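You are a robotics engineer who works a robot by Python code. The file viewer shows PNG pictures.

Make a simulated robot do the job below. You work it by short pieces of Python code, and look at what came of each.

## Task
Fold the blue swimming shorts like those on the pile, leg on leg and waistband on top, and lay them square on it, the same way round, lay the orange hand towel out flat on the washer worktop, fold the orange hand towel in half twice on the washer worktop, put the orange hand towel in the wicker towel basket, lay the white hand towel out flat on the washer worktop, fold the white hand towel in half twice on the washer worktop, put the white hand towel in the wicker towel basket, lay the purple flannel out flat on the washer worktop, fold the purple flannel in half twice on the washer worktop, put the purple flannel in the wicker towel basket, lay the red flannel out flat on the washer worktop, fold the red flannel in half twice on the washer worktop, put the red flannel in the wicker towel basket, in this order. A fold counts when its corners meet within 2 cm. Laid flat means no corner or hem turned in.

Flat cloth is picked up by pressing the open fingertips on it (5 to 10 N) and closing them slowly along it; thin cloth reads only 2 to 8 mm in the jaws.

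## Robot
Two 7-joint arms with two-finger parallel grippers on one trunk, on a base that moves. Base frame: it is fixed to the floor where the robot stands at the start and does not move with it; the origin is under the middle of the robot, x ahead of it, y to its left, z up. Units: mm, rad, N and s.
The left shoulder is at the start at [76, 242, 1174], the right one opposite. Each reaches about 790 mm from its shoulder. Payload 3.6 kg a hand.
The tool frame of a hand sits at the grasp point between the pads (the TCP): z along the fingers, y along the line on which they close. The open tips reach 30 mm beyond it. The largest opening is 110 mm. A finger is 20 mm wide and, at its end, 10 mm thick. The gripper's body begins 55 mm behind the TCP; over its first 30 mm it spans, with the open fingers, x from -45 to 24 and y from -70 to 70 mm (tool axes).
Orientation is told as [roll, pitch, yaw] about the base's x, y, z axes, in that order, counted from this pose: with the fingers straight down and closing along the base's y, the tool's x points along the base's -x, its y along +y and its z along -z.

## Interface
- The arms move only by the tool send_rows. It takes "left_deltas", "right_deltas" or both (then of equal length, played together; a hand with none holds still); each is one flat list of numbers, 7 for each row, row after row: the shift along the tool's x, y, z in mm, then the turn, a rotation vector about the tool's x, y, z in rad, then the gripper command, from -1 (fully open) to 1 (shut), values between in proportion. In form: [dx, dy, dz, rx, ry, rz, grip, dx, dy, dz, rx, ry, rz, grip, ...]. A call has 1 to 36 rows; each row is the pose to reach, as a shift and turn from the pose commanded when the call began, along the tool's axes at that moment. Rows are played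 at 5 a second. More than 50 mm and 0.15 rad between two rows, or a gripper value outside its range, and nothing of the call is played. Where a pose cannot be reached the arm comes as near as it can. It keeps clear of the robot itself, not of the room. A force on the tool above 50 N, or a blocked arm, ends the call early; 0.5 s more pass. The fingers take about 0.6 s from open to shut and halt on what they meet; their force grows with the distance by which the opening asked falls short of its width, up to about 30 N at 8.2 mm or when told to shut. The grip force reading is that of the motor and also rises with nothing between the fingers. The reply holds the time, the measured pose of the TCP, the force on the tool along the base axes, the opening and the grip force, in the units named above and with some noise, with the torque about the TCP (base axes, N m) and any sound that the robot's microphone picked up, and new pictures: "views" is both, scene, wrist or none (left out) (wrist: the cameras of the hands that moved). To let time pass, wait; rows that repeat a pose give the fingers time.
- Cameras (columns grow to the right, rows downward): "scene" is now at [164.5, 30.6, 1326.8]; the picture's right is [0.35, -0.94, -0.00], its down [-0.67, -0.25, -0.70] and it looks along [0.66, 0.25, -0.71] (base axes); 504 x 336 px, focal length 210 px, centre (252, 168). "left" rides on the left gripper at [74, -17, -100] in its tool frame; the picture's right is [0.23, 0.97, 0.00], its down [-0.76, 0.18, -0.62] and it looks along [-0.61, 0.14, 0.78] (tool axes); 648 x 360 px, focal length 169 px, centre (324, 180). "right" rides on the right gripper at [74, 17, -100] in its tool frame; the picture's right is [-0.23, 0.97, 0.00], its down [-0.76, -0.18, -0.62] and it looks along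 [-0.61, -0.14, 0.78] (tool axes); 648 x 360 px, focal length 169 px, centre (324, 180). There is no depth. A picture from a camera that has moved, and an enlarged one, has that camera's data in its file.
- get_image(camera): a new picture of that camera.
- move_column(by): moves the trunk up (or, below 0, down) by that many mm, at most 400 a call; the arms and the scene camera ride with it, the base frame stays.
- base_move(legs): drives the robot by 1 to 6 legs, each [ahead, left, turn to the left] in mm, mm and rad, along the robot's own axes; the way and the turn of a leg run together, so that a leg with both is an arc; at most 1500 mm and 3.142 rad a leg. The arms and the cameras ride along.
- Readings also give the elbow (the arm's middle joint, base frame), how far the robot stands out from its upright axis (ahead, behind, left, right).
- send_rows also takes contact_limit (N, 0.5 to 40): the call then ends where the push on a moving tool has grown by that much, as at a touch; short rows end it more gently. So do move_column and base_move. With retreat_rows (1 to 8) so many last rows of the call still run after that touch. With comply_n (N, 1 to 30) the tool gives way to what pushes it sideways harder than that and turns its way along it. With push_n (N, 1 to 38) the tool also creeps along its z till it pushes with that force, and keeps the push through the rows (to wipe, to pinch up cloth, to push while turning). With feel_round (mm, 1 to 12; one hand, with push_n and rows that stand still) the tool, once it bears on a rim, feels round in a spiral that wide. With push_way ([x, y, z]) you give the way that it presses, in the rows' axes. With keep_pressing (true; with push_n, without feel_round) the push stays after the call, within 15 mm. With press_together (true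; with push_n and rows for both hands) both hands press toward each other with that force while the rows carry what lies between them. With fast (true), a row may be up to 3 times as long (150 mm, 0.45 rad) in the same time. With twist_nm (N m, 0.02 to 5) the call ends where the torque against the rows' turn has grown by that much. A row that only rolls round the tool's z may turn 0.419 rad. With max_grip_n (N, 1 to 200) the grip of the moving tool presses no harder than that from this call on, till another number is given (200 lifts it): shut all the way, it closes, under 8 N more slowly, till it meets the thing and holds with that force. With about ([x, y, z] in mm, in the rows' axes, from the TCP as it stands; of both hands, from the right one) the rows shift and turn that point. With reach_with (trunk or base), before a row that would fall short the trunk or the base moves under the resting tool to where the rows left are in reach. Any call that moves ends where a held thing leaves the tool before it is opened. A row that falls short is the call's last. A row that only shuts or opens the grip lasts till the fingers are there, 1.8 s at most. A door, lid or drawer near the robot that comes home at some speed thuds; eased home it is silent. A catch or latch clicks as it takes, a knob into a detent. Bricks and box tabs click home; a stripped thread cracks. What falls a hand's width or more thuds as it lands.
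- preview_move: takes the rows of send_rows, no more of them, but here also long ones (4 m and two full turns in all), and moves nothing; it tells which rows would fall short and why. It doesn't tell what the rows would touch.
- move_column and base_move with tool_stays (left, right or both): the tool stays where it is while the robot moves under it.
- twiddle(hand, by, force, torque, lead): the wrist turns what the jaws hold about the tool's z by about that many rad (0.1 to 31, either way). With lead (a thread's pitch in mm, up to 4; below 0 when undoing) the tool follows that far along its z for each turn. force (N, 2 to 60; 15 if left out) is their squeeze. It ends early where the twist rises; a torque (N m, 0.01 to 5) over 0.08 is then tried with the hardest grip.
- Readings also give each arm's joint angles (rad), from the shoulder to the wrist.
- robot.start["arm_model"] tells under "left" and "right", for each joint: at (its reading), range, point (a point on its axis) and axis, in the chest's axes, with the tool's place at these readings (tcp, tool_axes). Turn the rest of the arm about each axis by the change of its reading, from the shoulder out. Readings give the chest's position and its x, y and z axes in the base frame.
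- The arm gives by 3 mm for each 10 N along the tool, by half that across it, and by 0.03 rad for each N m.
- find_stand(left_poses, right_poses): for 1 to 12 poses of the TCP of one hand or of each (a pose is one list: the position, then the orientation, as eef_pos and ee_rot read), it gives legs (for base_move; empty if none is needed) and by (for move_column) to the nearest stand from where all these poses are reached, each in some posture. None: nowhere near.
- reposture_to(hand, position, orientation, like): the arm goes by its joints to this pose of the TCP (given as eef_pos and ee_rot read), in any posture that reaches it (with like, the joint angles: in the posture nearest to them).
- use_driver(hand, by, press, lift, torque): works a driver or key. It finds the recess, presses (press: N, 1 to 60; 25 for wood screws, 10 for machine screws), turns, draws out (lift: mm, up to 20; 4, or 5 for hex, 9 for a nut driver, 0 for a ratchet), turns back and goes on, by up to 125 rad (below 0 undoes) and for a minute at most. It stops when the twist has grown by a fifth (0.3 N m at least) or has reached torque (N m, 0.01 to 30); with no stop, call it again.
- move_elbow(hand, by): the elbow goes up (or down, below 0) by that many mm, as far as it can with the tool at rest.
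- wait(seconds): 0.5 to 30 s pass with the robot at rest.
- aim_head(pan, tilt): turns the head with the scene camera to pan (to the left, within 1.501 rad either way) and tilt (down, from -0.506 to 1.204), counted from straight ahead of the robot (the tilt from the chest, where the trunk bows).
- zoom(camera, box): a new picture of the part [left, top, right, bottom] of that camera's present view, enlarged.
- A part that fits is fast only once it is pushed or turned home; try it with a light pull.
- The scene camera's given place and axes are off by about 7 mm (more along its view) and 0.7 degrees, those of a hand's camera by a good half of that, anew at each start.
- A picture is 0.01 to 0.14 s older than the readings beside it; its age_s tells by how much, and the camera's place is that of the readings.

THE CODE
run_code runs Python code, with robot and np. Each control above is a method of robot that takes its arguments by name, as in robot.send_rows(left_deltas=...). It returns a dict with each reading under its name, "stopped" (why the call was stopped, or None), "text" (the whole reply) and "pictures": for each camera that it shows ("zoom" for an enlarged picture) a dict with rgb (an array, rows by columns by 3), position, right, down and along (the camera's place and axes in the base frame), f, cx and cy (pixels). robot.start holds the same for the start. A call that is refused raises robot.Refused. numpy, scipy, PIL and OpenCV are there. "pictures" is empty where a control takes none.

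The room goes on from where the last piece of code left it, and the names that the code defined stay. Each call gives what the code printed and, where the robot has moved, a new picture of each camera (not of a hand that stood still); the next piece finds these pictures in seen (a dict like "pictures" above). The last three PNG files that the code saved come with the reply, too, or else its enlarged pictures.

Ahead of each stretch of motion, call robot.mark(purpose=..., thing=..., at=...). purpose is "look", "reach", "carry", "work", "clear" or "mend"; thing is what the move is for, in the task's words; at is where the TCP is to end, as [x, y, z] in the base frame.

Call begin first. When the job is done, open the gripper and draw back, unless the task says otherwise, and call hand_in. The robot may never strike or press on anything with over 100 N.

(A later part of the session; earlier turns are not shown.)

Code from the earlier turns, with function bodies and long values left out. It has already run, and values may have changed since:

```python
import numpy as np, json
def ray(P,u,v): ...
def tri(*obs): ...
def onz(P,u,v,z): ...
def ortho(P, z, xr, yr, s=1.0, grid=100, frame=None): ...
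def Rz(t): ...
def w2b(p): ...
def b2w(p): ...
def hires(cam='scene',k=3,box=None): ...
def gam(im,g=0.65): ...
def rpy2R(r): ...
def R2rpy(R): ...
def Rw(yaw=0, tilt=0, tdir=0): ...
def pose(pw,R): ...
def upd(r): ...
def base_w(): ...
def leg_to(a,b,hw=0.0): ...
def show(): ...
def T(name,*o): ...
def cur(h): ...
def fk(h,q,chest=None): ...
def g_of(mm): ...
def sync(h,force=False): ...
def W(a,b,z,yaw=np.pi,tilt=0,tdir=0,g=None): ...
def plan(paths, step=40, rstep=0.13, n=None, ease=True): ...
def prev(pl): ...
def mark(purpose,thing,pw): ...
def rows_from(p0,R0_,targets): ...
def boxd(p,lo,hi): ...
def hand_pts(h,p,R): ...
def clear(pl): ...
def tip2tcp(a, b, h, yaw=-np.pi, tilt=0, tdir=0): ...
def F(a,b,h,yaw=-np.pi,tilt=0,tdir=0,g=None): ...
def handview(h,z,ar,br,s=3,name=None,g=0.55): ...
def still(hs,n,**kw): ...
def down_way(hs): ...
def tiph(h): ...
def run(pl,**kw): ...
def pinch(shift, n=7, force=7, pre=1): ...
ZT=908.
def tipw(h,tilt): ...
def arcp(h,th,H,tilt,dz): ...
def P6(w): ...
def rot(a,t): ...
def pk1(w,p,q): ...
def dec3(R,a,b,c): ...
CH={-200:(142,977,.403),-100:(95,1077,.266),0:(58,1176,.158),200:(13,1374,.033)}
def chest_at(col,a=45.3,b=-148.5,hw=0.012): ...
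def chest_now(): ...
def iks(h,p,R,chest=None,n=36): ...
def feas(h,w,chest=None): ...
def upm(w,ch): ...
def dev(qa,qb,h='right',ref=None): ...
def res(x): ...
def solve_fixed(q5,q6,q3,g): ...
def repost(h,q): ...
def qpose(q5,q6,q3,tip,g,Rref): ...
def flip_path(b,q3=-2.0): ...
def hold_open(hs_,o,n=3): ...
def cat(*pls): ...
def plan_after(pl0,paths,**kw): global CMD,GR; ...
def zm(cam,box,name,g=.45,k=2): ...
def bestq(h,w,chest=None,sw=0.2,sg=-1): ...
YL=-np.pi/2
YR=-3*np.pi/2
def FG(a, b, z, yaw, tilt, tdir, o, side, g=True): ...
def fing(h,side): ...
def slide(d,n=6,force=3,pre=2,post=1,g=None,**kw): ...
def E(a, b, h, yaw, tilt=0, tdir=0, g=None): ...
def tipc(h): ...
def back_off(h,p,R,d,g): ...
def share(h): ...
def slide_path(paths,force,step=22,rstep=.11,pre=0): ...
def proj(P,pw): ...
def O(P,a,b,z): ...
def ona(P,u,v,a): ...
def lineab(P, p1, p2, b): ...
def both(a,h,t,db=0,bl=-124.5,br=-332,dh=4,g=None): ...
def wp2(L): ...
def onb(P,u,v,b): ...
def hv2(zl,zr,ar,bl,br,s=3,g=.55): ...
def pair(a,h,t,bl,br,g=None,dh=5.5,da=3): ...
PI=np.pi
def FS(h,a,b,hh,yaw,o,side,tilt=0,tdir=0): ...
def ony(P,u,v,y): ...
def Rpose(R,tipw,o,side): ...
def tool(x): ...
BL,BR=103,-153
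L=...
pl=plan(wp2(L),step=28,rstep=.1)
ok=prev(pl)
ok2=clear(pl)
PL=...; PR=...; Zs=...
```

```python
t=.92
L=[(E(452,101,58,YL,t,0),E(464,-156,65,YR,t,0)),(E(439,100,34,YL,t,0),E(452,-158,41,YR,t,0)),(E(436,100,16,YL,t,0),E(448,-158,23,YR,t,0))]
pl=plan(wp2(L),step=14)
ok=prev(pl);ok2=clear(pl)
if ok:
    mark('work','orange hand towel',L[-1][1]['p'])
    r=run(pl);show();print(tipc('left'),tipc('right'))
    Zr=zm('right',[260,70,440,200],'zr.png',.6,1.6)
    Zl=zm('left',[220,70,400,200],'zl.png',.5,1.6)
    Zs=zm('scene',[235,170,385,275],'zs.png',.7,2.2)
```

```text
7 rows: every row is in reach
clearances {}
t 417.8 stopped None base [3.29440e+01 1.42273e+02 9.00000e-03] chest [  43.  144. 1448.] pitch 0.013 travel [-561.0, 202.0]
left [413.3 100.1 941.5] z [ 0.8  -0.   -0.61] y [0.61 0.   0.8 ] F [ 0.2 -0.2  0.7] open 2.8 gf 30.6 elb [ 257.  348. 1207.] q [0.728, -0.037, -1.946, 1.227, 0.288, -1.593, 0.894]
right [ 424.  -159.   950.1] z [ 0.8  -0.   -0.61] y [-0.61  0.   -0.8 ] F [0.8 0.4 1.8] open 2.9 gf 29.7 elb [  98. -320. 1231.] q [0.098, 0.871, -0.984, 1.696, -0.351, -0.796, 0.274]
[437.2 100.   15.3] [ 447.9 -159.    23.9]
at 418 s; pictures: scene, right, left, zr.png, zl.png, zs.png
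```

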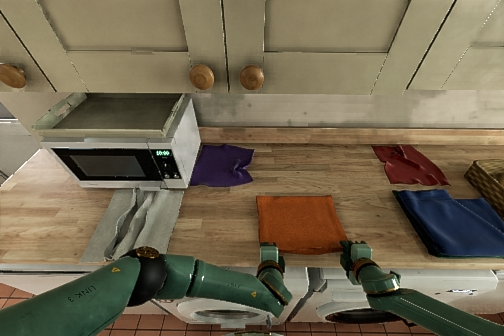

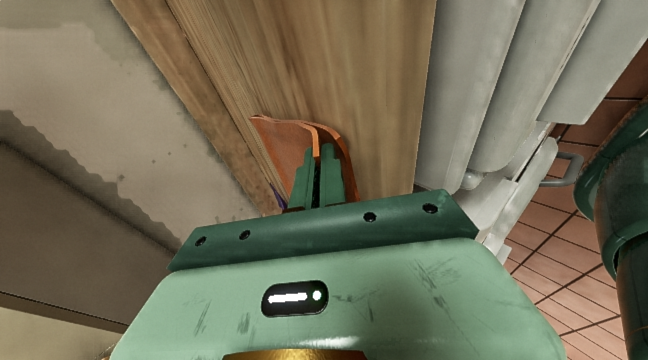

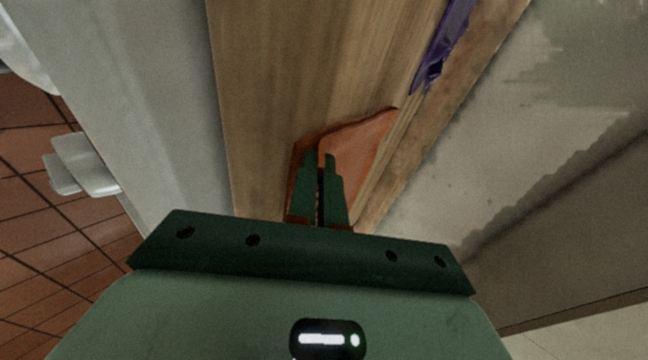

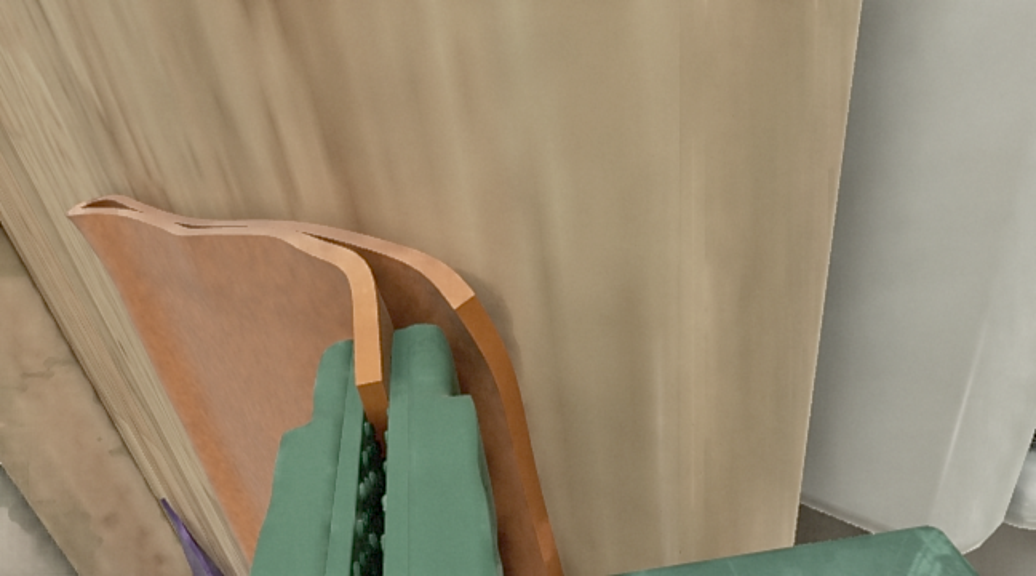

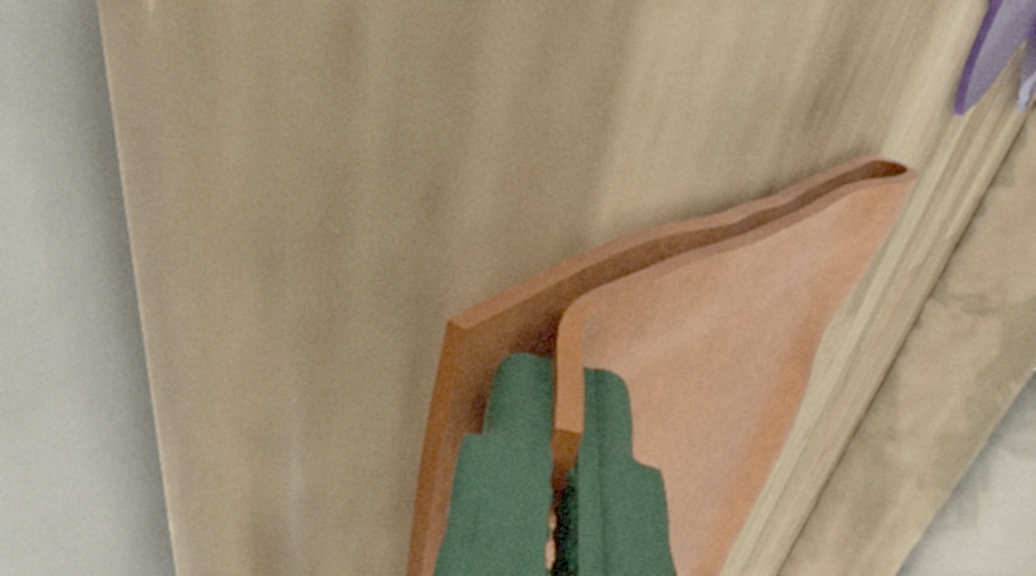

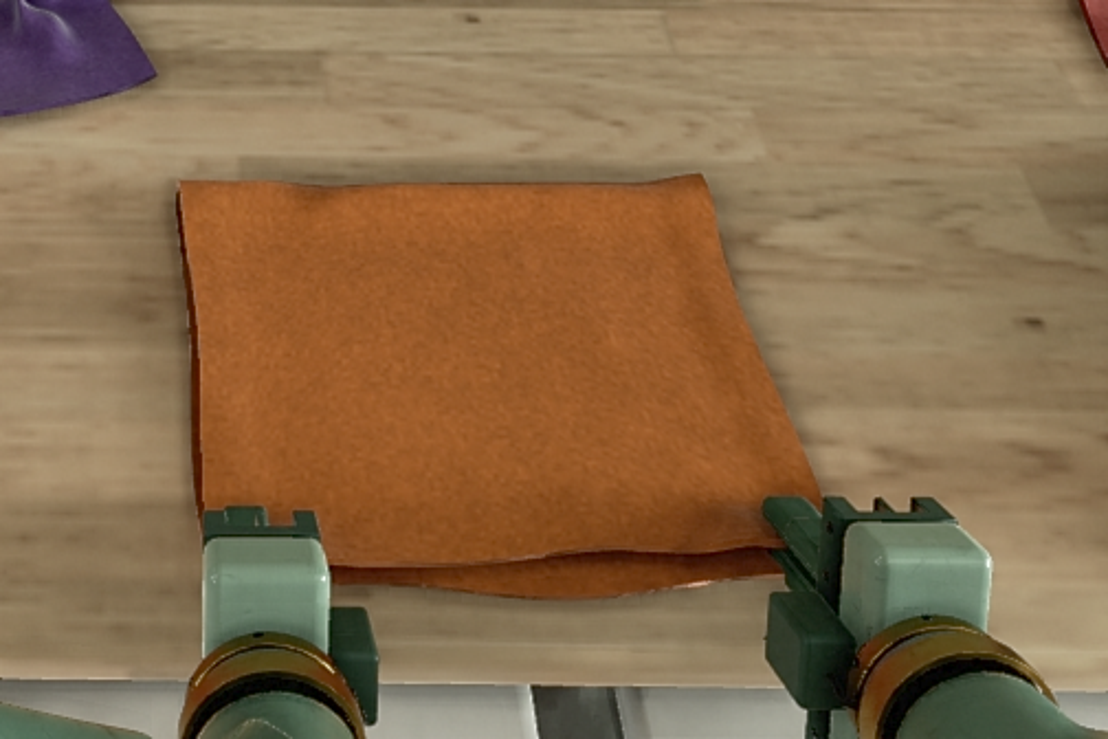

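```python
def in_tool(h,P,u,v,axis,val):
    p,R=cur(h);o,d=ray(P,u,v);o=R.T@(o-p);d=R.T@d
    x=o+d*(val-o[axis])/d[axis];return x.round(1),(b2w(p+R@x)-[0,0,ZT]).round(1)
for x in (10,13,16,20):
    print('R',in_tool('right',Zr,370,383,0,x),'L',in_tool('left',Zl,567,430,0,x))
for z in (2,6,10,14):
    print(z,'R bottom',b2w(onz(Zr,464,303,ZT+6+z)).round(),'L bottom',b2w(onz(Zl,456,326,ZT+z)).round())
```

```text
R (array([10. , -4.1, 14.3]), array([ 437.9, -169. ,   36.7])) L (array([10. , -4.9, -5.2]), array([406.3, 110.1,  32.7]))
R (array([13. , -3.1,  9. ]), array([ 433.1, -172. ,   39.1])) L (array([13. , -5.5, -9.7]), array([402.3, 113.1,  34.9]))
R (array([16. , -2.2,  3.7]), array([ 428.3, -175. ,   41.6])) L (array([ 16. ,  -6.1, -14.2]), array([398.4, 116.1,  37.2]))
R (array([20. , -0.9, -3.4]), array([ 421.8, -179. ,   44.8])) L (array([ 20. ,  -6.9, -20.1]), array([393.2, 120.2,  40.1]))
2 R bottom [ 446. -169.  916.] L bottom [413. 111. 910.]
6 R bottom [ 440. -172.  920.] L bottom [409. 114. 914.]
10 R bottom [ 435. -175.  924.] L bottom [404. 117. 918.]
14 R bottom [ 429. -178.  928.] L bottom [399. 120. 922.]
at 418 s; pictures: none, as the robot has not moved
```

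```python
for x in (8,10):
    print('R',in_tool('right',Zr,352,341,0,x),in_tool('right',Zr,397,330,0,x),in_tool('right',Zr,283,433,0,x),in_tool('right',Zr,470,396,0,x))
    print('L',in_tool('left',Zl,550,355,0,x),in_tool('left',Zl,590,369,0,x),in_tool('left',Zl,466,436,0,x),in_tool('left',Zl,660,470,0,x))
```

```text
R (array([ 8. , -9.1, 35.9]), array([ 458.1, -167. ,   27.6])) (array([ 8. ,  0.1, 36.4]), array([ 453. , -167. ,   19.9])) (array([  8. , -19.8,   7. ]), array([ 441.6, -167. ,   53.6])) (array([ 8. , 12.7,  7. ]), array([ 421.9, -167. ,   27.8]))
L (array([ 8. , -8. , 20.5]), array([424.8, 108. ,  14.7])) (array([ 8. , -0.7, 18.4]), array([427.6, 108. ,  21.8])) (array([  8. , -19.6,  -8.8]), array([394.5, 108.1,  23.2])) (array([ 8. , 10.1, -8.1]), array([413. , 108.1,  46.5]))
R (array([10. , -8.3, 31.8]), array([ 454.3, -169. ,   29.5])) (array([10. ,  0.6, 32.3]), array([ 449.4, -169. ,   22. ])) (array([ 10. , -18.7,   3.8]), array([ 438.4, -169. ,   54.7])) (array([10. , 12.8,  3.7]), array([ 419.2, -169. ,   29.6]))
L (array([10. , -8.3, 16.8]), array([421.7, 110. ,  16.7])) (array([10. , -1.2, 14.8]), array([424.4, 110.1,  23.6])) (array([ 10. , -19.6, -11.6]), array([392.3, 110.1,  24.9])) (array([ 10. ,   9.3, -10.9]), array([410.3, 110.1,  47.5]))
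at 418 s; pictures: none, as the robot has not moved
```

```python
print(sorted(CH))
bw=base_w()
for col in (50,120,200):
    ch=chest_at(col,bw[0],bw[1],bw[2])
    print('col',col,b2w(ch[0]).round())
    for nm,h,w in [('pinchL','left',E(447,-25,8,0,0,0)),('pinchR','right',E(608,-25,14,-PI,0,0)),('liftL','left',E(440,-20,140,-.3,0,0)),('liftR','right',E(595,-70,146,-PI-.3,0,0)),
                   ('rotL','left',E(560,55,135,YL,.1,0)),('rotR','right',E(560,-107,140,YR,.1,0)),('landL','left',E(450,55,24,YL,.92,0)),('landR','right',E(450,-107,30,YR,.92,0))]:
        print(' ',nm,feas(h,w,ch).split('|')[2])
```

```text
[-200, -100, 0, 200]
col 50 [  77.  143. 1226.]
  pinchL  q6-1 sw .........#######......... best 0 m0.06 q[1.4, -0.3, -1.6, 1.1, 1.9, -1.9, 2.0]
  pinchR  q6-1 sw ###.##############....... best 0 m0.86 q[1.5, 0.5, -1.6, 1.3, 2.0, -1.8, -1.8]
  liftL  q6-1 sw ........#########........ best 0 m0.09 q[1.8, -0.3, -1.6, 1.2, 2.3, -1.9, 1.8]
  liftR  q6-1 sw .........#########....... best -10 m0.58 q[1.7, 0.6, -1.4, 1.4, 2.3, -2.2, -1.3]
  rotL  q6-1 sw ......############....... best 0 m0.24 q[1.8, -0.2, -1.6, 1.0, 2.2, -1.9, 0.2]
  rotR  q6-1 sw .........########........ best -10 m0.68 q[1.6, 0.8, -1.3, 1.7, 2.2, -2.1, 0.0]
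  landL  q6-1 sw .....###############..... best 0 m0.33 q[1.0, -0.1, -1.6, 1.9, 0.9, -2.5, 0.9]
  landR  q6-1 none
col 120 [  60.  143. 1295.]
  pinchL  q6-1 none
  pinchR  q6-1 sw ##################....... best 0 m0.76 q[1.4, 0.4, -1.6, 1.0, 1.9, -1.6, -2.0]
  liftL  q6-1 sw .........#######......... best 0 m0.08 q[1.6, -0.3, -1.6, 1.1, 2.1, -1.9, 1.7]
  liftR  q6-1 sw .......###########....... best -10 m0.78 q[1.5, 0.6, -1.4, 1.3, 2.1, -2.0, -1.4]
  rotL  q6-1 sw ......#############...... best 0 m0.20 q[1.6, -0.2, -1.6, 0.9, 2.0, -1.8, 0.1]
  rotR  q6-1 sw .......##########........ best -10 m0.89 q[1.4, 0.8, -1.3, 1.6, 2.0, -1.9, -0.1]
  landL  q6-1 sw .....###############..... best 0 m0.36 q[0.8, -0.0, -1.6, 1.7, 0.5, -2.1, 0.7]
  landR  q6-1 sw .###############......... best -100 m0.19 q[-0.3, -0.1, 0.1, 2.3, 0.4, -1.2, -1.4]
col 200 [  46.  142. 1374.]
  pinchL  q6-1 none
  pinchR  q6-1 sw ##################....... best -20 m0.53 q[1.1, 0.1, -1.2, 0.6, 1.5, -1.5, -2.3]
  liftL  q6-1 sw ..........#####.......... best 0 m0.04 q[1.3, -0.4, -1.6, 0.9, 1.9, -1.8, 1.6]
  liftR  q6-1 sw ##################....... best -10 m0.89 q[1.3, 0.5, -1.4, 1.1, 1.9, -1.8, -1.6]
  rotL  q6-1 sw .......###########....... best 0 m0.10 q[1.4, -0.3, -1.6, 0.6, 1.8, -1.6, -0.1]
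  rotR  q6-1 sw #################........ best -10 m1.03 q[1.2, 0.7, -1.3, 1.5, 1.8, -1.8, -0.3]
  landL  q6-1 sw .....###############..... best 0 m0.34 q[0.6, -0.1, -1.6, 1.4, 0.2, -1.7, 0.6]
  landR  q6-1 sw .###############......... best -80 m0.48 q[-0.3, 0.2, -0.1, 2.0, 0.2, -0.9, -1.1]
at 418 s; pictures: none, as the robot has not moved
```

```python
for col,bb in ((150,-40),(190,-40),(190,-90)):
    ch=chest_at(col,38,bb,0)
    print('col',col,bb,b2w(ch[0]).round())
    for nm,h,w in [('pinchL','left',E(447,-25,8,0,0,0)),('pinchR','right',E(608,-25,14,-PI,0,0)),('liftL','left',E(440,-20,140,-.3,0,0)),('liftR','right',E(595,-70,146,-PI-.3,0,0)),
                   ('rotL','left',E(560,40,135,YL,.1,0)),('rotR','right',E(560,-122,140,YR,.1,0)),('landL','left',E(450,40,24,YL,.92,0)),('landR','right',E(450,-122,30,YR,.92,0))]:
        print(' ',nm,feas(h,w,ch).split('|')[2])
```

```text
col 150 -40 [  59.  -40. 1324.]
  pinchL  q6-1 sw ...#################..... best 0 m0.64 q[1.2, 0.2, -1.6, 1.5, 1.7, -1.7, 1.9]
  pinchR  q6-1 none
  liftL  q6-1 sw .........###########..... best 0 m0.69 q[1.5, 0.3, -1.6, 1.8, 2.0, -1.9, 1.8]
  liftR  q6-1 sw ...################...... best 0 m0.47 q[1.5, 0.1, -1.6, 1.0, 2.1, -1.8, -1.4]
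  rotL  q6-1 sw ......#############...... best 0 m0.75 q[1.5, 0.3, -1.6, 1.4, 1.9, -1.8, 0.1]
  rotR  q6-1 sw ......#############...... best 0 m0.76 q[1.5, 0.4, -1.6, 1.4, 1.9, -1.8, 0.1]
  landL  q6-1 sw ..#################...... best -60 m0.46 q[-0.1, 0.1, -0.7, 2.0, -0.2, -1.3, -0.5]
  landR  q6-1 sw ..#################...... best -60 m0.44 q[-0.1, 0.1, -0.7, 2.1, -0.2, -1.4, -0.5]
col 190 -40 [  52.  -40. 1364.]
  pinchL  q6-1 sw ...################...... best 0 m0.60 q[1.1, 0.2, -1.6, 1.4, 1.6, -1.7, 1.8]
  pinchR  q6-1 none
  liftL  q6-1 sw ........############..... best 0 m0.68 q[1.4, 0.3, -1.6, 1.7, 1.9, -1.9, 1.7]
  liftR  q6-1 sw ...################...... best 0 m0.43 q[1.4, 0.0, -1.6, 0.8, 2.0, -1.8, -1.5]
  rotL  q6-1 sw ..#################...... best 0 m0.72 q[1.4, 0.3, -1.6, 1.4, 1.8, -1.7, 0.0]
  rotR  q6-1 sw ..#################...... best 0 m0.73 q[1.4, 0.3, -1.6, 1.4, 1.8, -1.7, 0.0]
  landL  q6-1 sw ..#################...... best -49 m0.60 q[-0.0, 0.2, -0.8, 1.9, -0.2, -1.3, -0.3]
  landR  q6-1 sw ..#################...... best -49 m0.58 q[-0.0, 0.2, -0.8, 1.9, -0.2, -1.3, -0.3]
col 190 -90 [  52.  -90. 1364.]
  pinchL  q6-1 sw ..#################...... best 0 m0.75 q[1.1, 0.3, -1.6, 1.5, 1.6, -1.6, 1.7]
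  pinchR  q6-1 none
  liftL  q6-1 sw ........###########...... best -10 m0.70 q[1.2, 0.4, -1.4, 1.8, 1.9, -2.0, 1.7]
  liftR  q6-1 sw ....##############....... best 0 m0.22 q[1.4, -0.2, -1.6, 0.6, 2.0, -1.7, -1.5]
  rotL  q6-1 sw .#################....... best 0 m0.86 q[1.4, 0.5, -1.6, 1.4, 1.8, -1.7, -0.1]
  rotR  q6-1 sw ...################...... best 0 m0.59 q[1.4, 0.2, -1.6, 1.3, 1.8, -1.7, 0.0]
  landL  q6-1 sw ..################....... best -60 m0.53 q[-0.2, 0.2, -0.6, 2.0, -0.2, -1.1, -0.5]
  landR  q6-1 sw ...#################..... best -20 m0.68 q[0.4, 0.3, -1.3, 1.8, 0.0, -1.7, 0.3]
at 418 s; pictures: none, as the robot has not moved
```

```python
def fm(h,w,ch,sg=-1):
    r=[e for e in iks(h,w2b(w['p']),w['R'] if 'R' in w else Rw(w['yaw'],w['tilt'],w['tdir']),ch) if np.sign(e[1][5])==sg and e[1][1]<1.57]
    if not r: return '--'
    b=max(r,key=lambda e:e[2]);return '%.2f/e%.1f'%(b[2],b[1][3])
for col,bb in ((100,0),(130,0),(130,30),(160,30),(160,50),(190,50)):
    ch=chest_at(col,42,bb,0)
    print('col',col,bb,[ (nm,fm(h,w,ch)) for nm,h,w in [('pinchL','left',E(447,-25,3,0,0,0)),('pinchR','right',E(608,-25,9,-PI,0,0)),
                   ('rotL','left',E(560,90,135,YL,.1,0)),('rotR','right',E(560,-72,140,YR,.1,0)),('landL','left',E(470,90,24,YL,.92,0)),('landR','right',E(470,-72,30,YR,.92,0))]])
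```

```text
col 100 0 [('pinchL', '0.54/e1.6'), ('pinchR', '0.40/e0.8'), ('rotL', '0.81/e1.5'), ('rotR', '0.76/e1.5'), ('landL', '0.32/e2.2'), ('landR', '0.34/e2.2')]
col 130 0 [('pinchL', '0.53/e1.5'), ('pinchR', '0.33/e0.6'), ('rotL', '0.80/e1.5'), ('rotR', '0.75/e1.5'), ('landL', '0.42/e2.1'), ('landR', '0.43/e2.1')]
col 130 30 [('pinchL', '0.43/e1.4'), ('pinchR', '0.44/e0.8'), ('rotL', '0.71/e1.4'), ('rotR', '0.83/e1.5'), ('landL', '0.47/e2.0'), ('landR', '0.38/e2.1')]
col 160 30 [('pinchL', '0.41/e1.3'), ('pinchR', '0.35/e0.6'), ('rotL', '0.70/e1.4'), ('rotR', '0.82/e1.5'), ('landL', '0.57/e1.9'), ('landR', '0.48/e2.0')]
col 160 50 [('pinchL', '0.34/e1.2'), ('pinchR', '0.43/e0.7'), ('rotL', '0.64/e1.4'), ('rotR', '0.87/e1.5'), ('landL', '0.62/e1.9'), ('landR', '0.45/e2.1')]
col 190 50 [('pinchL', '0.31/e1.1'), ('pinchR', '0.27/e0.3'), ('rotL', '0.62/e1.3'), ('rotR', '0.85/e1.5'), ('landL', '0.72/e1.8'), ('landR', '0.56/e2.0')]
at 418 s; pictures: none, as the robot has not moved
```

```python
t=.92
L=[(E(442,100,23,YL,t,0,22),E(453,-158,30,YR,t,0,22))]
pl=plan(wp2(L),n=3,ease=False)
L=[(E(408,100,34,YL,t,0,22),E(418,-158,45,YR,t,0,22)),(E(385,110,80,YL+.1,.8,0,35),E(395,-165,90,YR+.1,.8,0,35)),
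   (E(400,165,200,YL+.6,.3,0,72),E(470,-110,200,YR+.6,.3,0,72)),(E(405,190,255,YL+1.0,0.05,0,72),E(530,-20,255,YR+1.0,0.05,0,72))]
pl=plan_after(pl,wp2(L),step=32)
ok=prev(pl);ok2=clear(pl)
if ok and ok2:
    mark('clear','orange hand towel',L[-1][1]['p'])
    r=run(pl);show();print(tipc('left'),tipc('right'))
    Zs=zm('scene',[235,170,385,275],'zs.png',.7,2.2)
    PL,PR=hv2(ZT+10,ZT+12,(380,680),(-200,140),(-200,140),s=2,g=.65)
```

```text
17 rows: every row is in reach
clearances {}
t 421.8 stopped None base [3.28490e+01 1.42303e+02 9.00000e-03] chest [  43.  144. 1448.] pitch 0.013 travel [-561.0, 202.0]
left [ 403.8  190.  1191.9] z [ 0.05  0.   -1.  ] y [0.54 0.84 0.03] F [ 0.2 -0.1  0.1] open 72.0 gf 0.1 elb [ 327.  460. 1299.] q [1.038, 0.321, -1.189, 1.927, 2.009, -2.433, 1.772]
right [ 527.5  -20.4 1194.1] z [ 0.05 -0.01 -1.  ] y [-0.54 -0.84 -0.02] F [ 0.4 -0.2  0.7] open 72.0 gf 0.0 elb [ 325. -232. 1342.] q [1.157, 0.534, -1.15, 1.576, 1.894, -2.14, -0.906]
[405.4 190.  253.9] [529.1 -20.6 256.1]
at 422 s; pictures: scene, right, left, zs.png, lr.png
```

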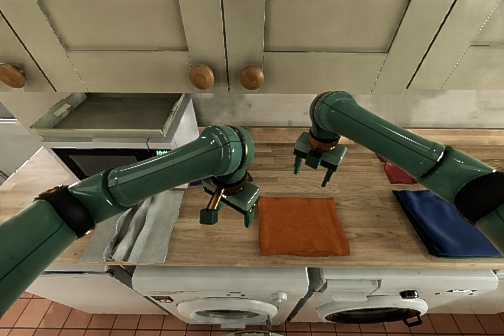

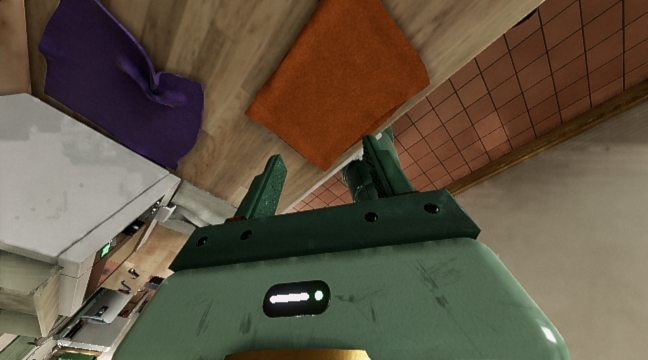

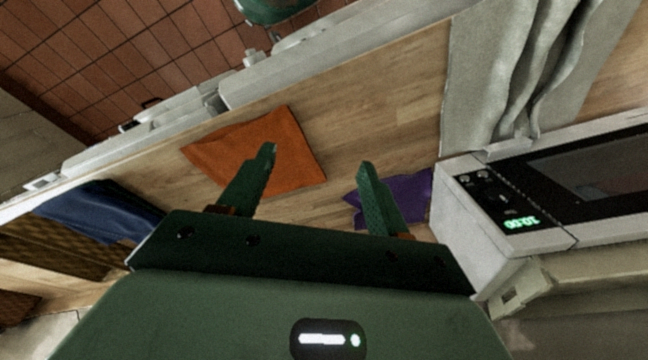

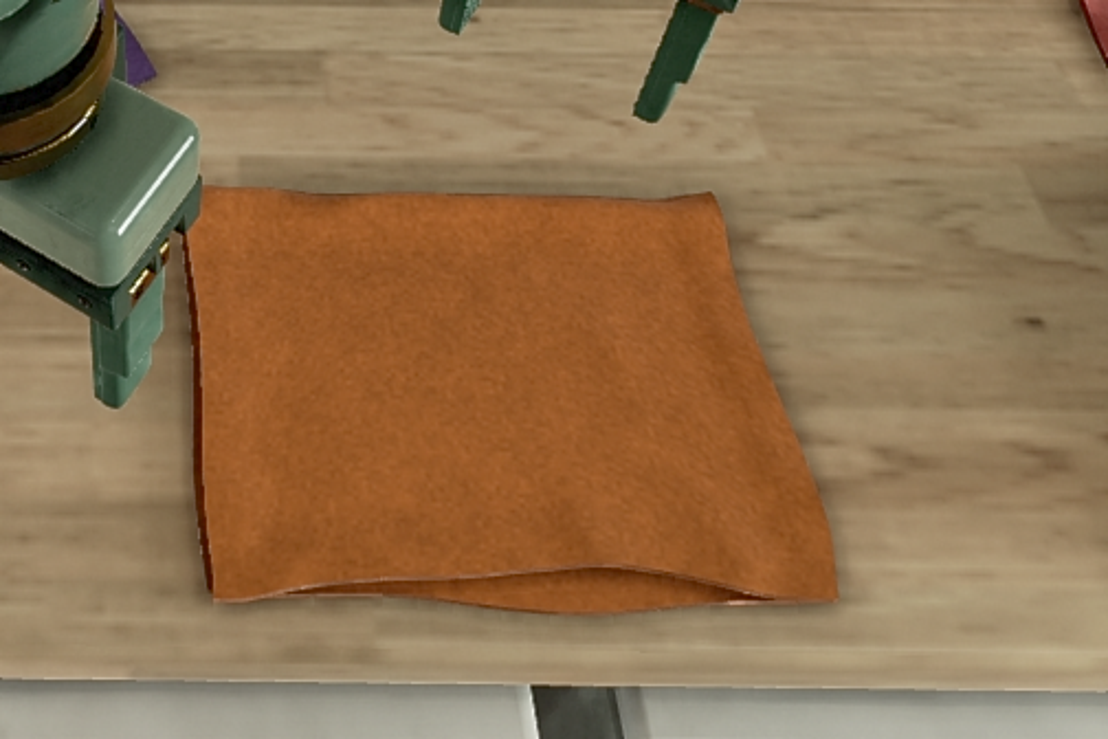

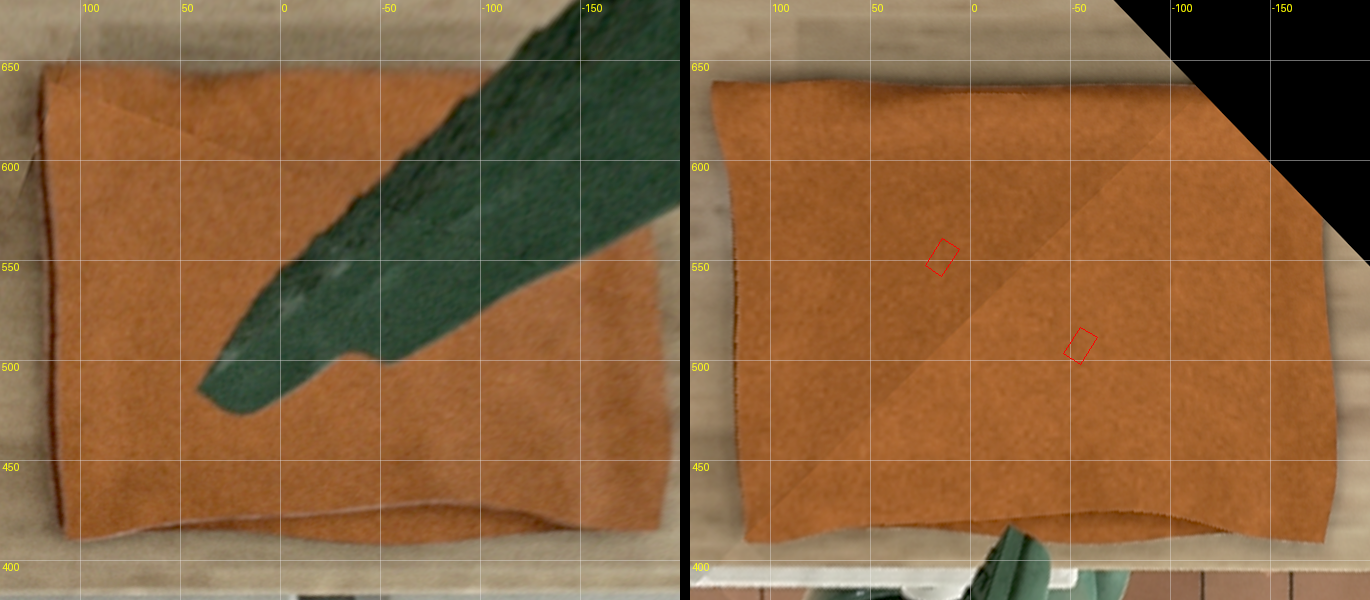

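```python
Zl=zm('left',[255,90,345,140],'zl.png',.6,1.6)
Zs=zm('scene',[305,225,365,265],'zs.png',.7,2.)
Zs=zm('scene',[245,225,305,265],'zs2.png',.7,2.)
```

```text
at 422 s; pictures: zl.png, zs.png, zs2.png
```

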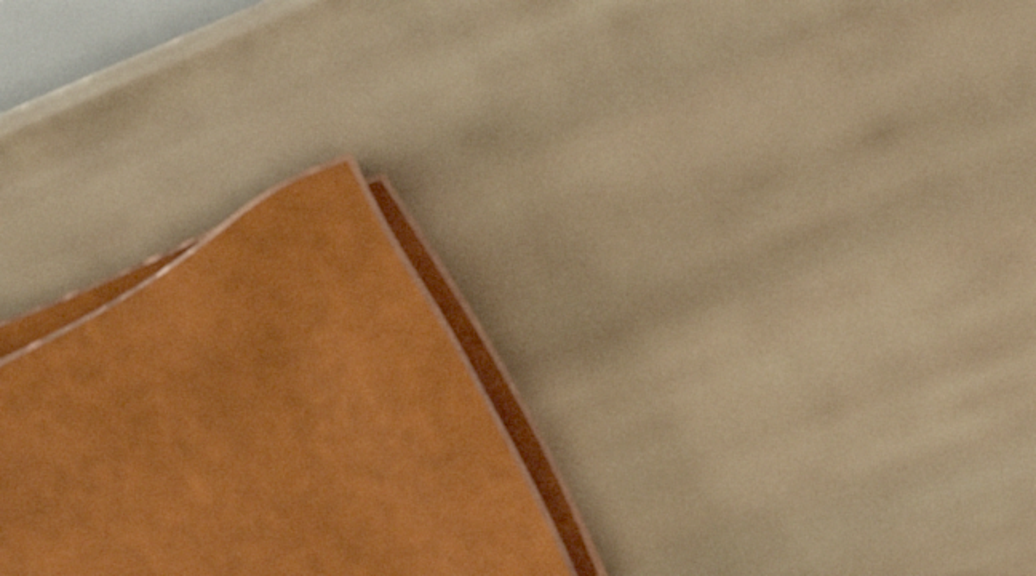

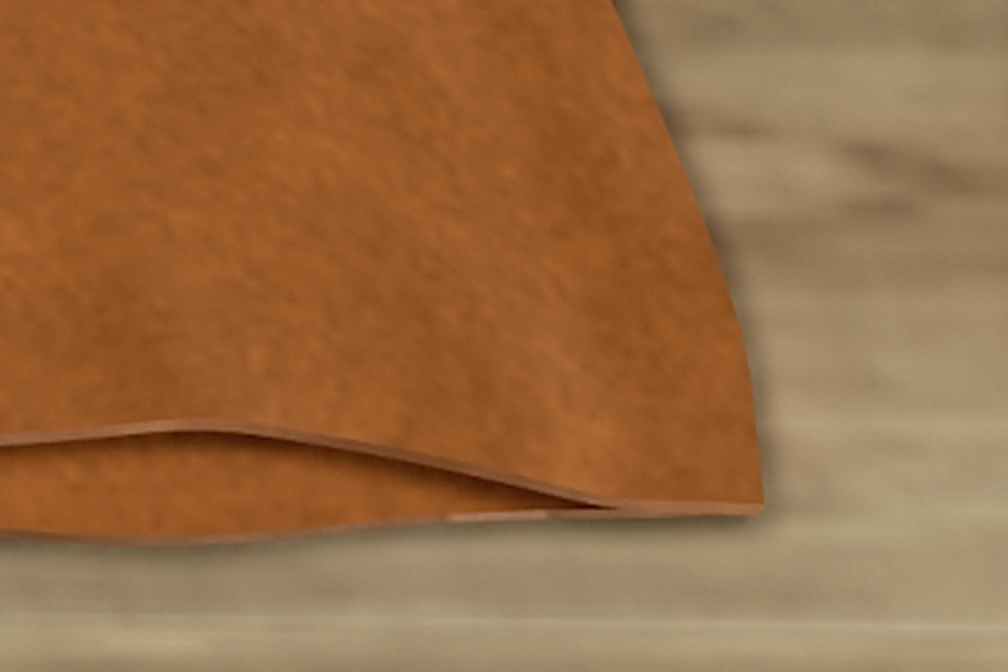

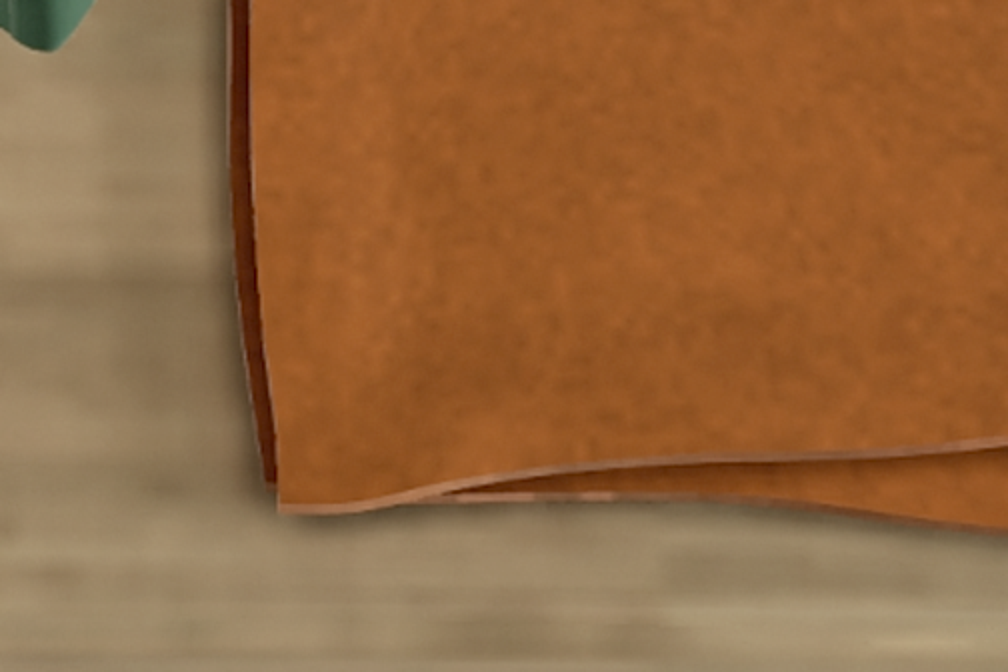

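```python
mark('reach','orange hand towel',[600,-22,ZT+45])
r=upd(robot.base_move(legs=[leg_to(40,25,0.0)]));sync('left',True);sync('right',True)
r=upd(robot.move_column(by=-150));sync('left',True);sync('right',True);show();print(tipc('left'),tipc('right'))
Ps=hires('scene',3,[200,170,400,290])
gam(ortho(Ps,ZT+9,(370,700),(-230,170),2.5,grid=50,frame=w2b),.7).save('o.png')
```

```text
t 426.0 stopped None base [ 4.4646e+01  2.5259e+01 -9.0000e-03] chest [  68.   27. 1298.] pitch 0.066 travel [-411.0, 352.0]
left [ 410.2   68.7 1042.9] z [ 0.05 -0.   -1.  ] y [0.55 0.84 0.03] F [0.2 0.  0. ] open 72.0 gf 0.1 elb [ 390.  354. 1284.] q [1.611, 0.375, -1.756, 1.997, 1.922, -1.684, 1.578]
right [ 531.7 -142.6 1044.7] z [ 0.05 -0.   -1.  ] y [-0.55 -0.84 -0.03] F [0.4 0.1 0.7] open 72.0 gf 0.1 elb [ 347. -373. 1224.] q [1.34, 0.611, -1.358, 1.67, 1.93, -1.965, -0.901]
[411.8  68.6 104.9] [ 533.3 -142.7  106.7]
at 426 s; pictures: scene, right, left, o.png
```

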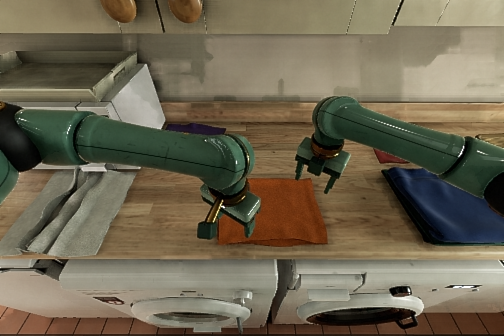

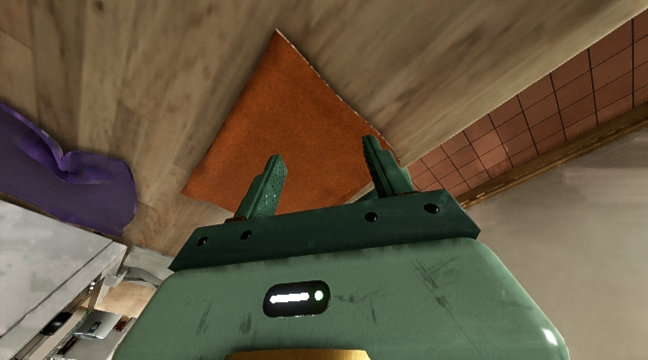

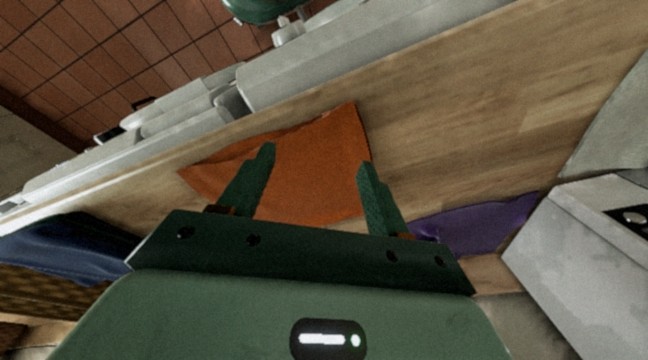

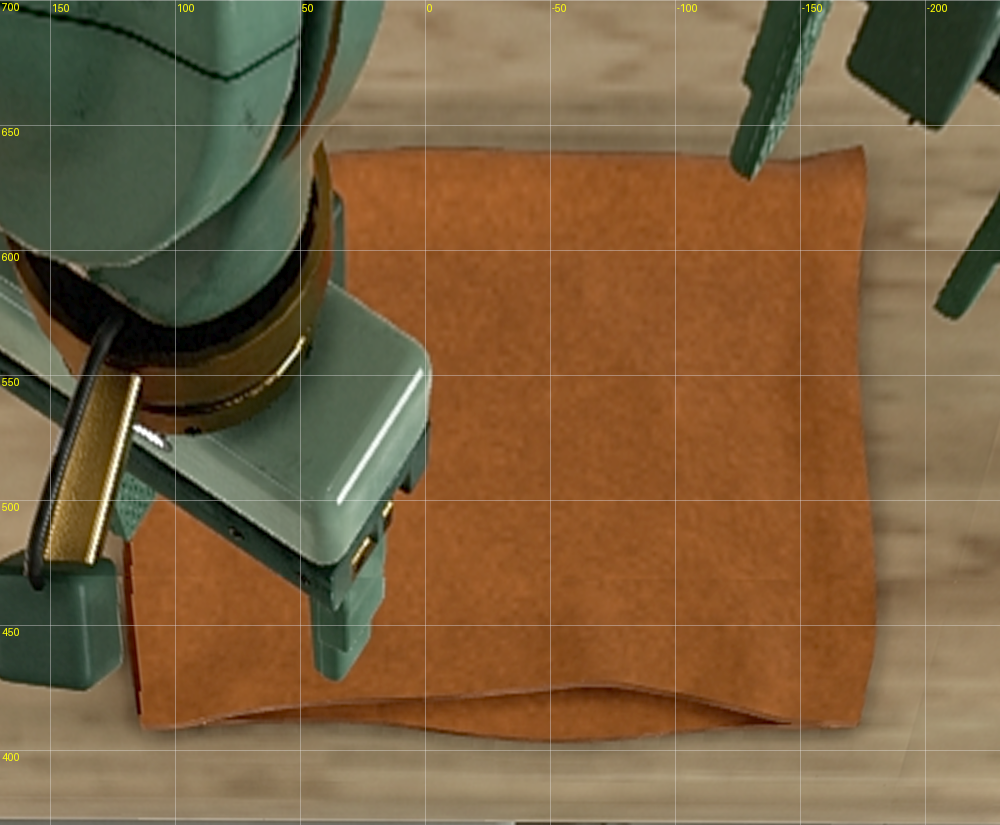

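```python
L=[(E(430,15,75,-.25,0.02,0,72),E(590,-75,85,-PI-.25,0.02,0,72)),(E(447,-26,30,.02,0,0,72),E(607,-20,36,-PI+.02,0,0,72))]
pl=plan(wp2(L),step=30)
ok=prev(pl);ok2=clear(pl)
if ok and ok2:
    r=run(pl);show();print(tipc('left'),tipc('right'))
    PL,PR=hv2(ZT+9,ZT+14,(380,680),(-210,150),(-210,150),s=2,g=.65)
```

```text
8 rows: every row is in reach
clearances {'hands': 46}
t 428.2 stopped None base [ 4.4646e+01  2.5259e+01 -9.0000e-03] chest [  68.   26. 1298.] pitch 0.067 travel [-411.0, 352.0]
left [447.8 -25.6 967.5] z [-0.  0. -1.] y [-0.02  1.    0.  ] F [-0.1 -0.2 -0.2] open 72.0 gf 0.1 elb [ 396.  246. 1240.] q [1.477, 0.028, -1.829, 1.471, 1.888, -1.55, 1.965]
right [608.1 -20.  973.5] z [ 0. -0. -1.] y [ 0.02 -1.    0.  ] F [0.1 0.1 0.8] open 72.0 gf 0.0 elb [ 381. -199. 1193.] q [1.271, 0.03, -1.292, 0.836, 1.696, -1.833, -1.826]
[447.7 -25.5  29.5] [608.2 -20.1  35.5]
at 428 s; pictures: scene, right, left, lr.png
```

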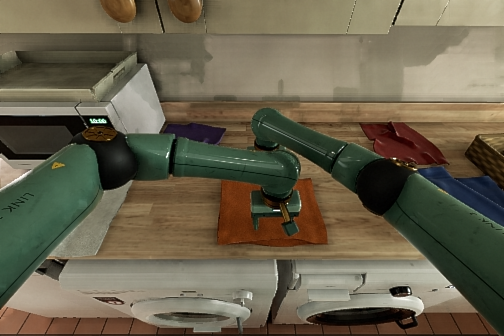

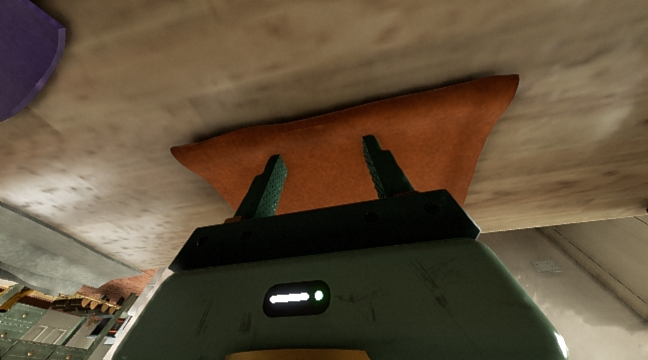

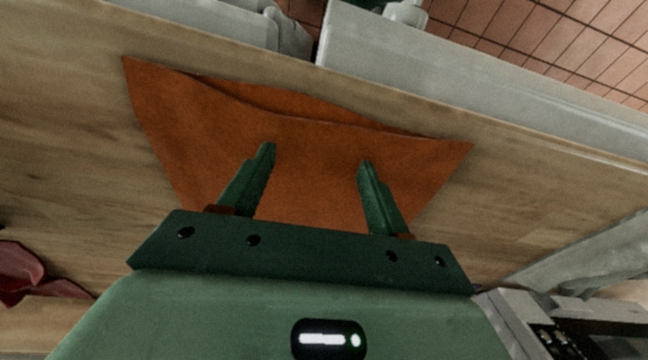

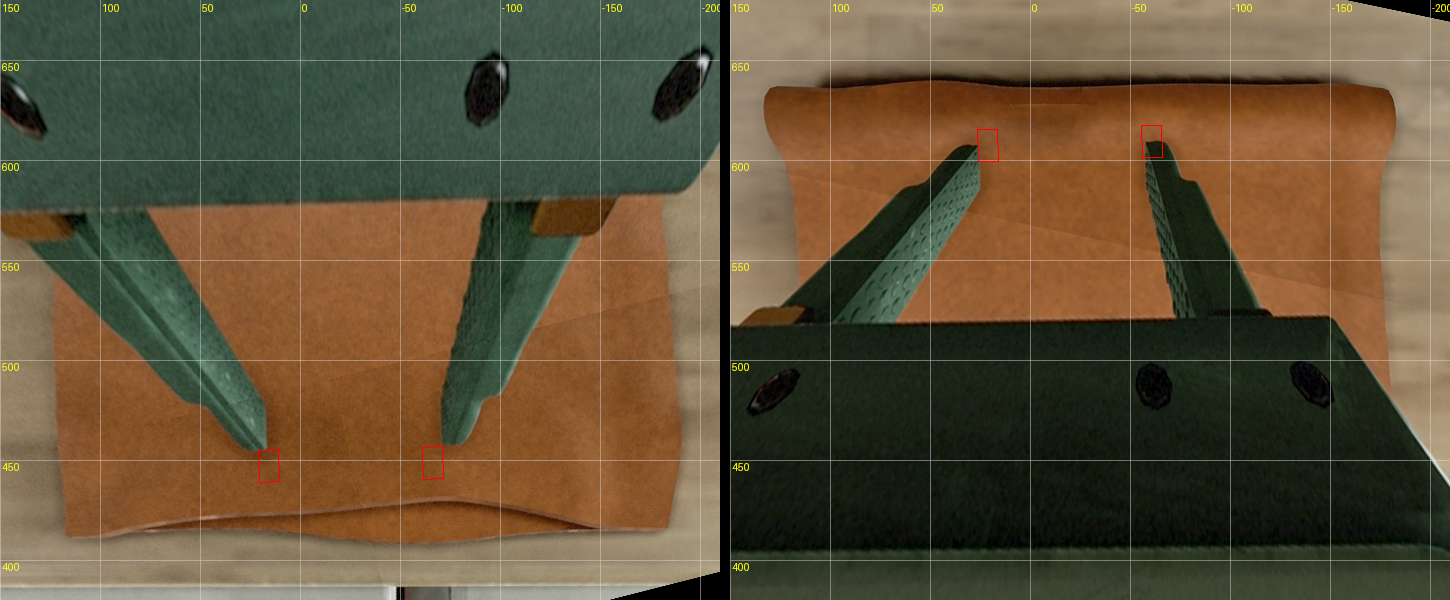

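```python
L=[(E(447,-24,7.5,.015,0,0,72),E(606,-21.5,14,-PI+.015,0,0,72))]
pl=plan(wp2(L),n=3)
r=run(pl);show()
r=pinch({'left':(0,0),'right':(0,0)},n=7,force=7,pre=3);show();print(tipc('left'),tipc('right'))
Zr=zm('right',[160,50,530,256],'zr.png',.6,1.8)
Zl=zm('left',[120,40,490,246],'zl.png',.55,1.8)
```

```text
t 429.2 stopped None base [ 4.4676e+01  2.5354e+01 -9.0000e-03] chest [  68.   27. 1298.] pitch 0.066 travel [-411.0, 352.0]
left [447.7 -24.3 945.9] z [-0.  0. -1.] y [-0.02  1.    0.  ] F [1.3 0.2 3.4] open 72.0 gf 0.0 elb [ 394.  245. 1226.] q [1.431, 0.021, -1.843, 1.436, 1.841, -1.52, 1.939]
right [607.  -21.3 952.5] z [ 0. -0. -1.] y [ 0.01 -1.    0.  ] F [1.2 0.1 4.4] open 71.9 gf 0.0 elb [ 377. -193. 1184.] q [1.241, 0.014, -1.295, 0.789, 1.651, -1.773, -1.868]
t 433.2 stopped None base [ 4.4646e+01  2.5259e+01 -9.0000e-03] chest [  67.   27. 1298.] pitch 0.066 travel [-411.0, 352.0]
left [447.7 -24.4 945.8] z [ 0.01 -0.   -1.  ] y [-0.02  1.   -0.  ] F [0.2 0.4 8. ] open 10.8 gf 29.4 elb [ 393.  246. 1225.] q [1.429, 0.024, -1.843, 1.442, 1.829, -1.513, 1.941]
right [606.9 -20.6 951.7] z [ 0.  0. -1.] y [ 0.02 -1.    0.  ] F [-0.3  1.3  6.5] open 8.9 gf 16.8 elb [ 377. -192. 1183.] q [1.239, 0.01, -1.292, 0.782, 1.649, -1.772, -1.876]
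[447.9 -24.4   7.8] [607.  -20.6  13.7]
at 433 s; pictures: scene, right, left, zr.png, zl.png
```

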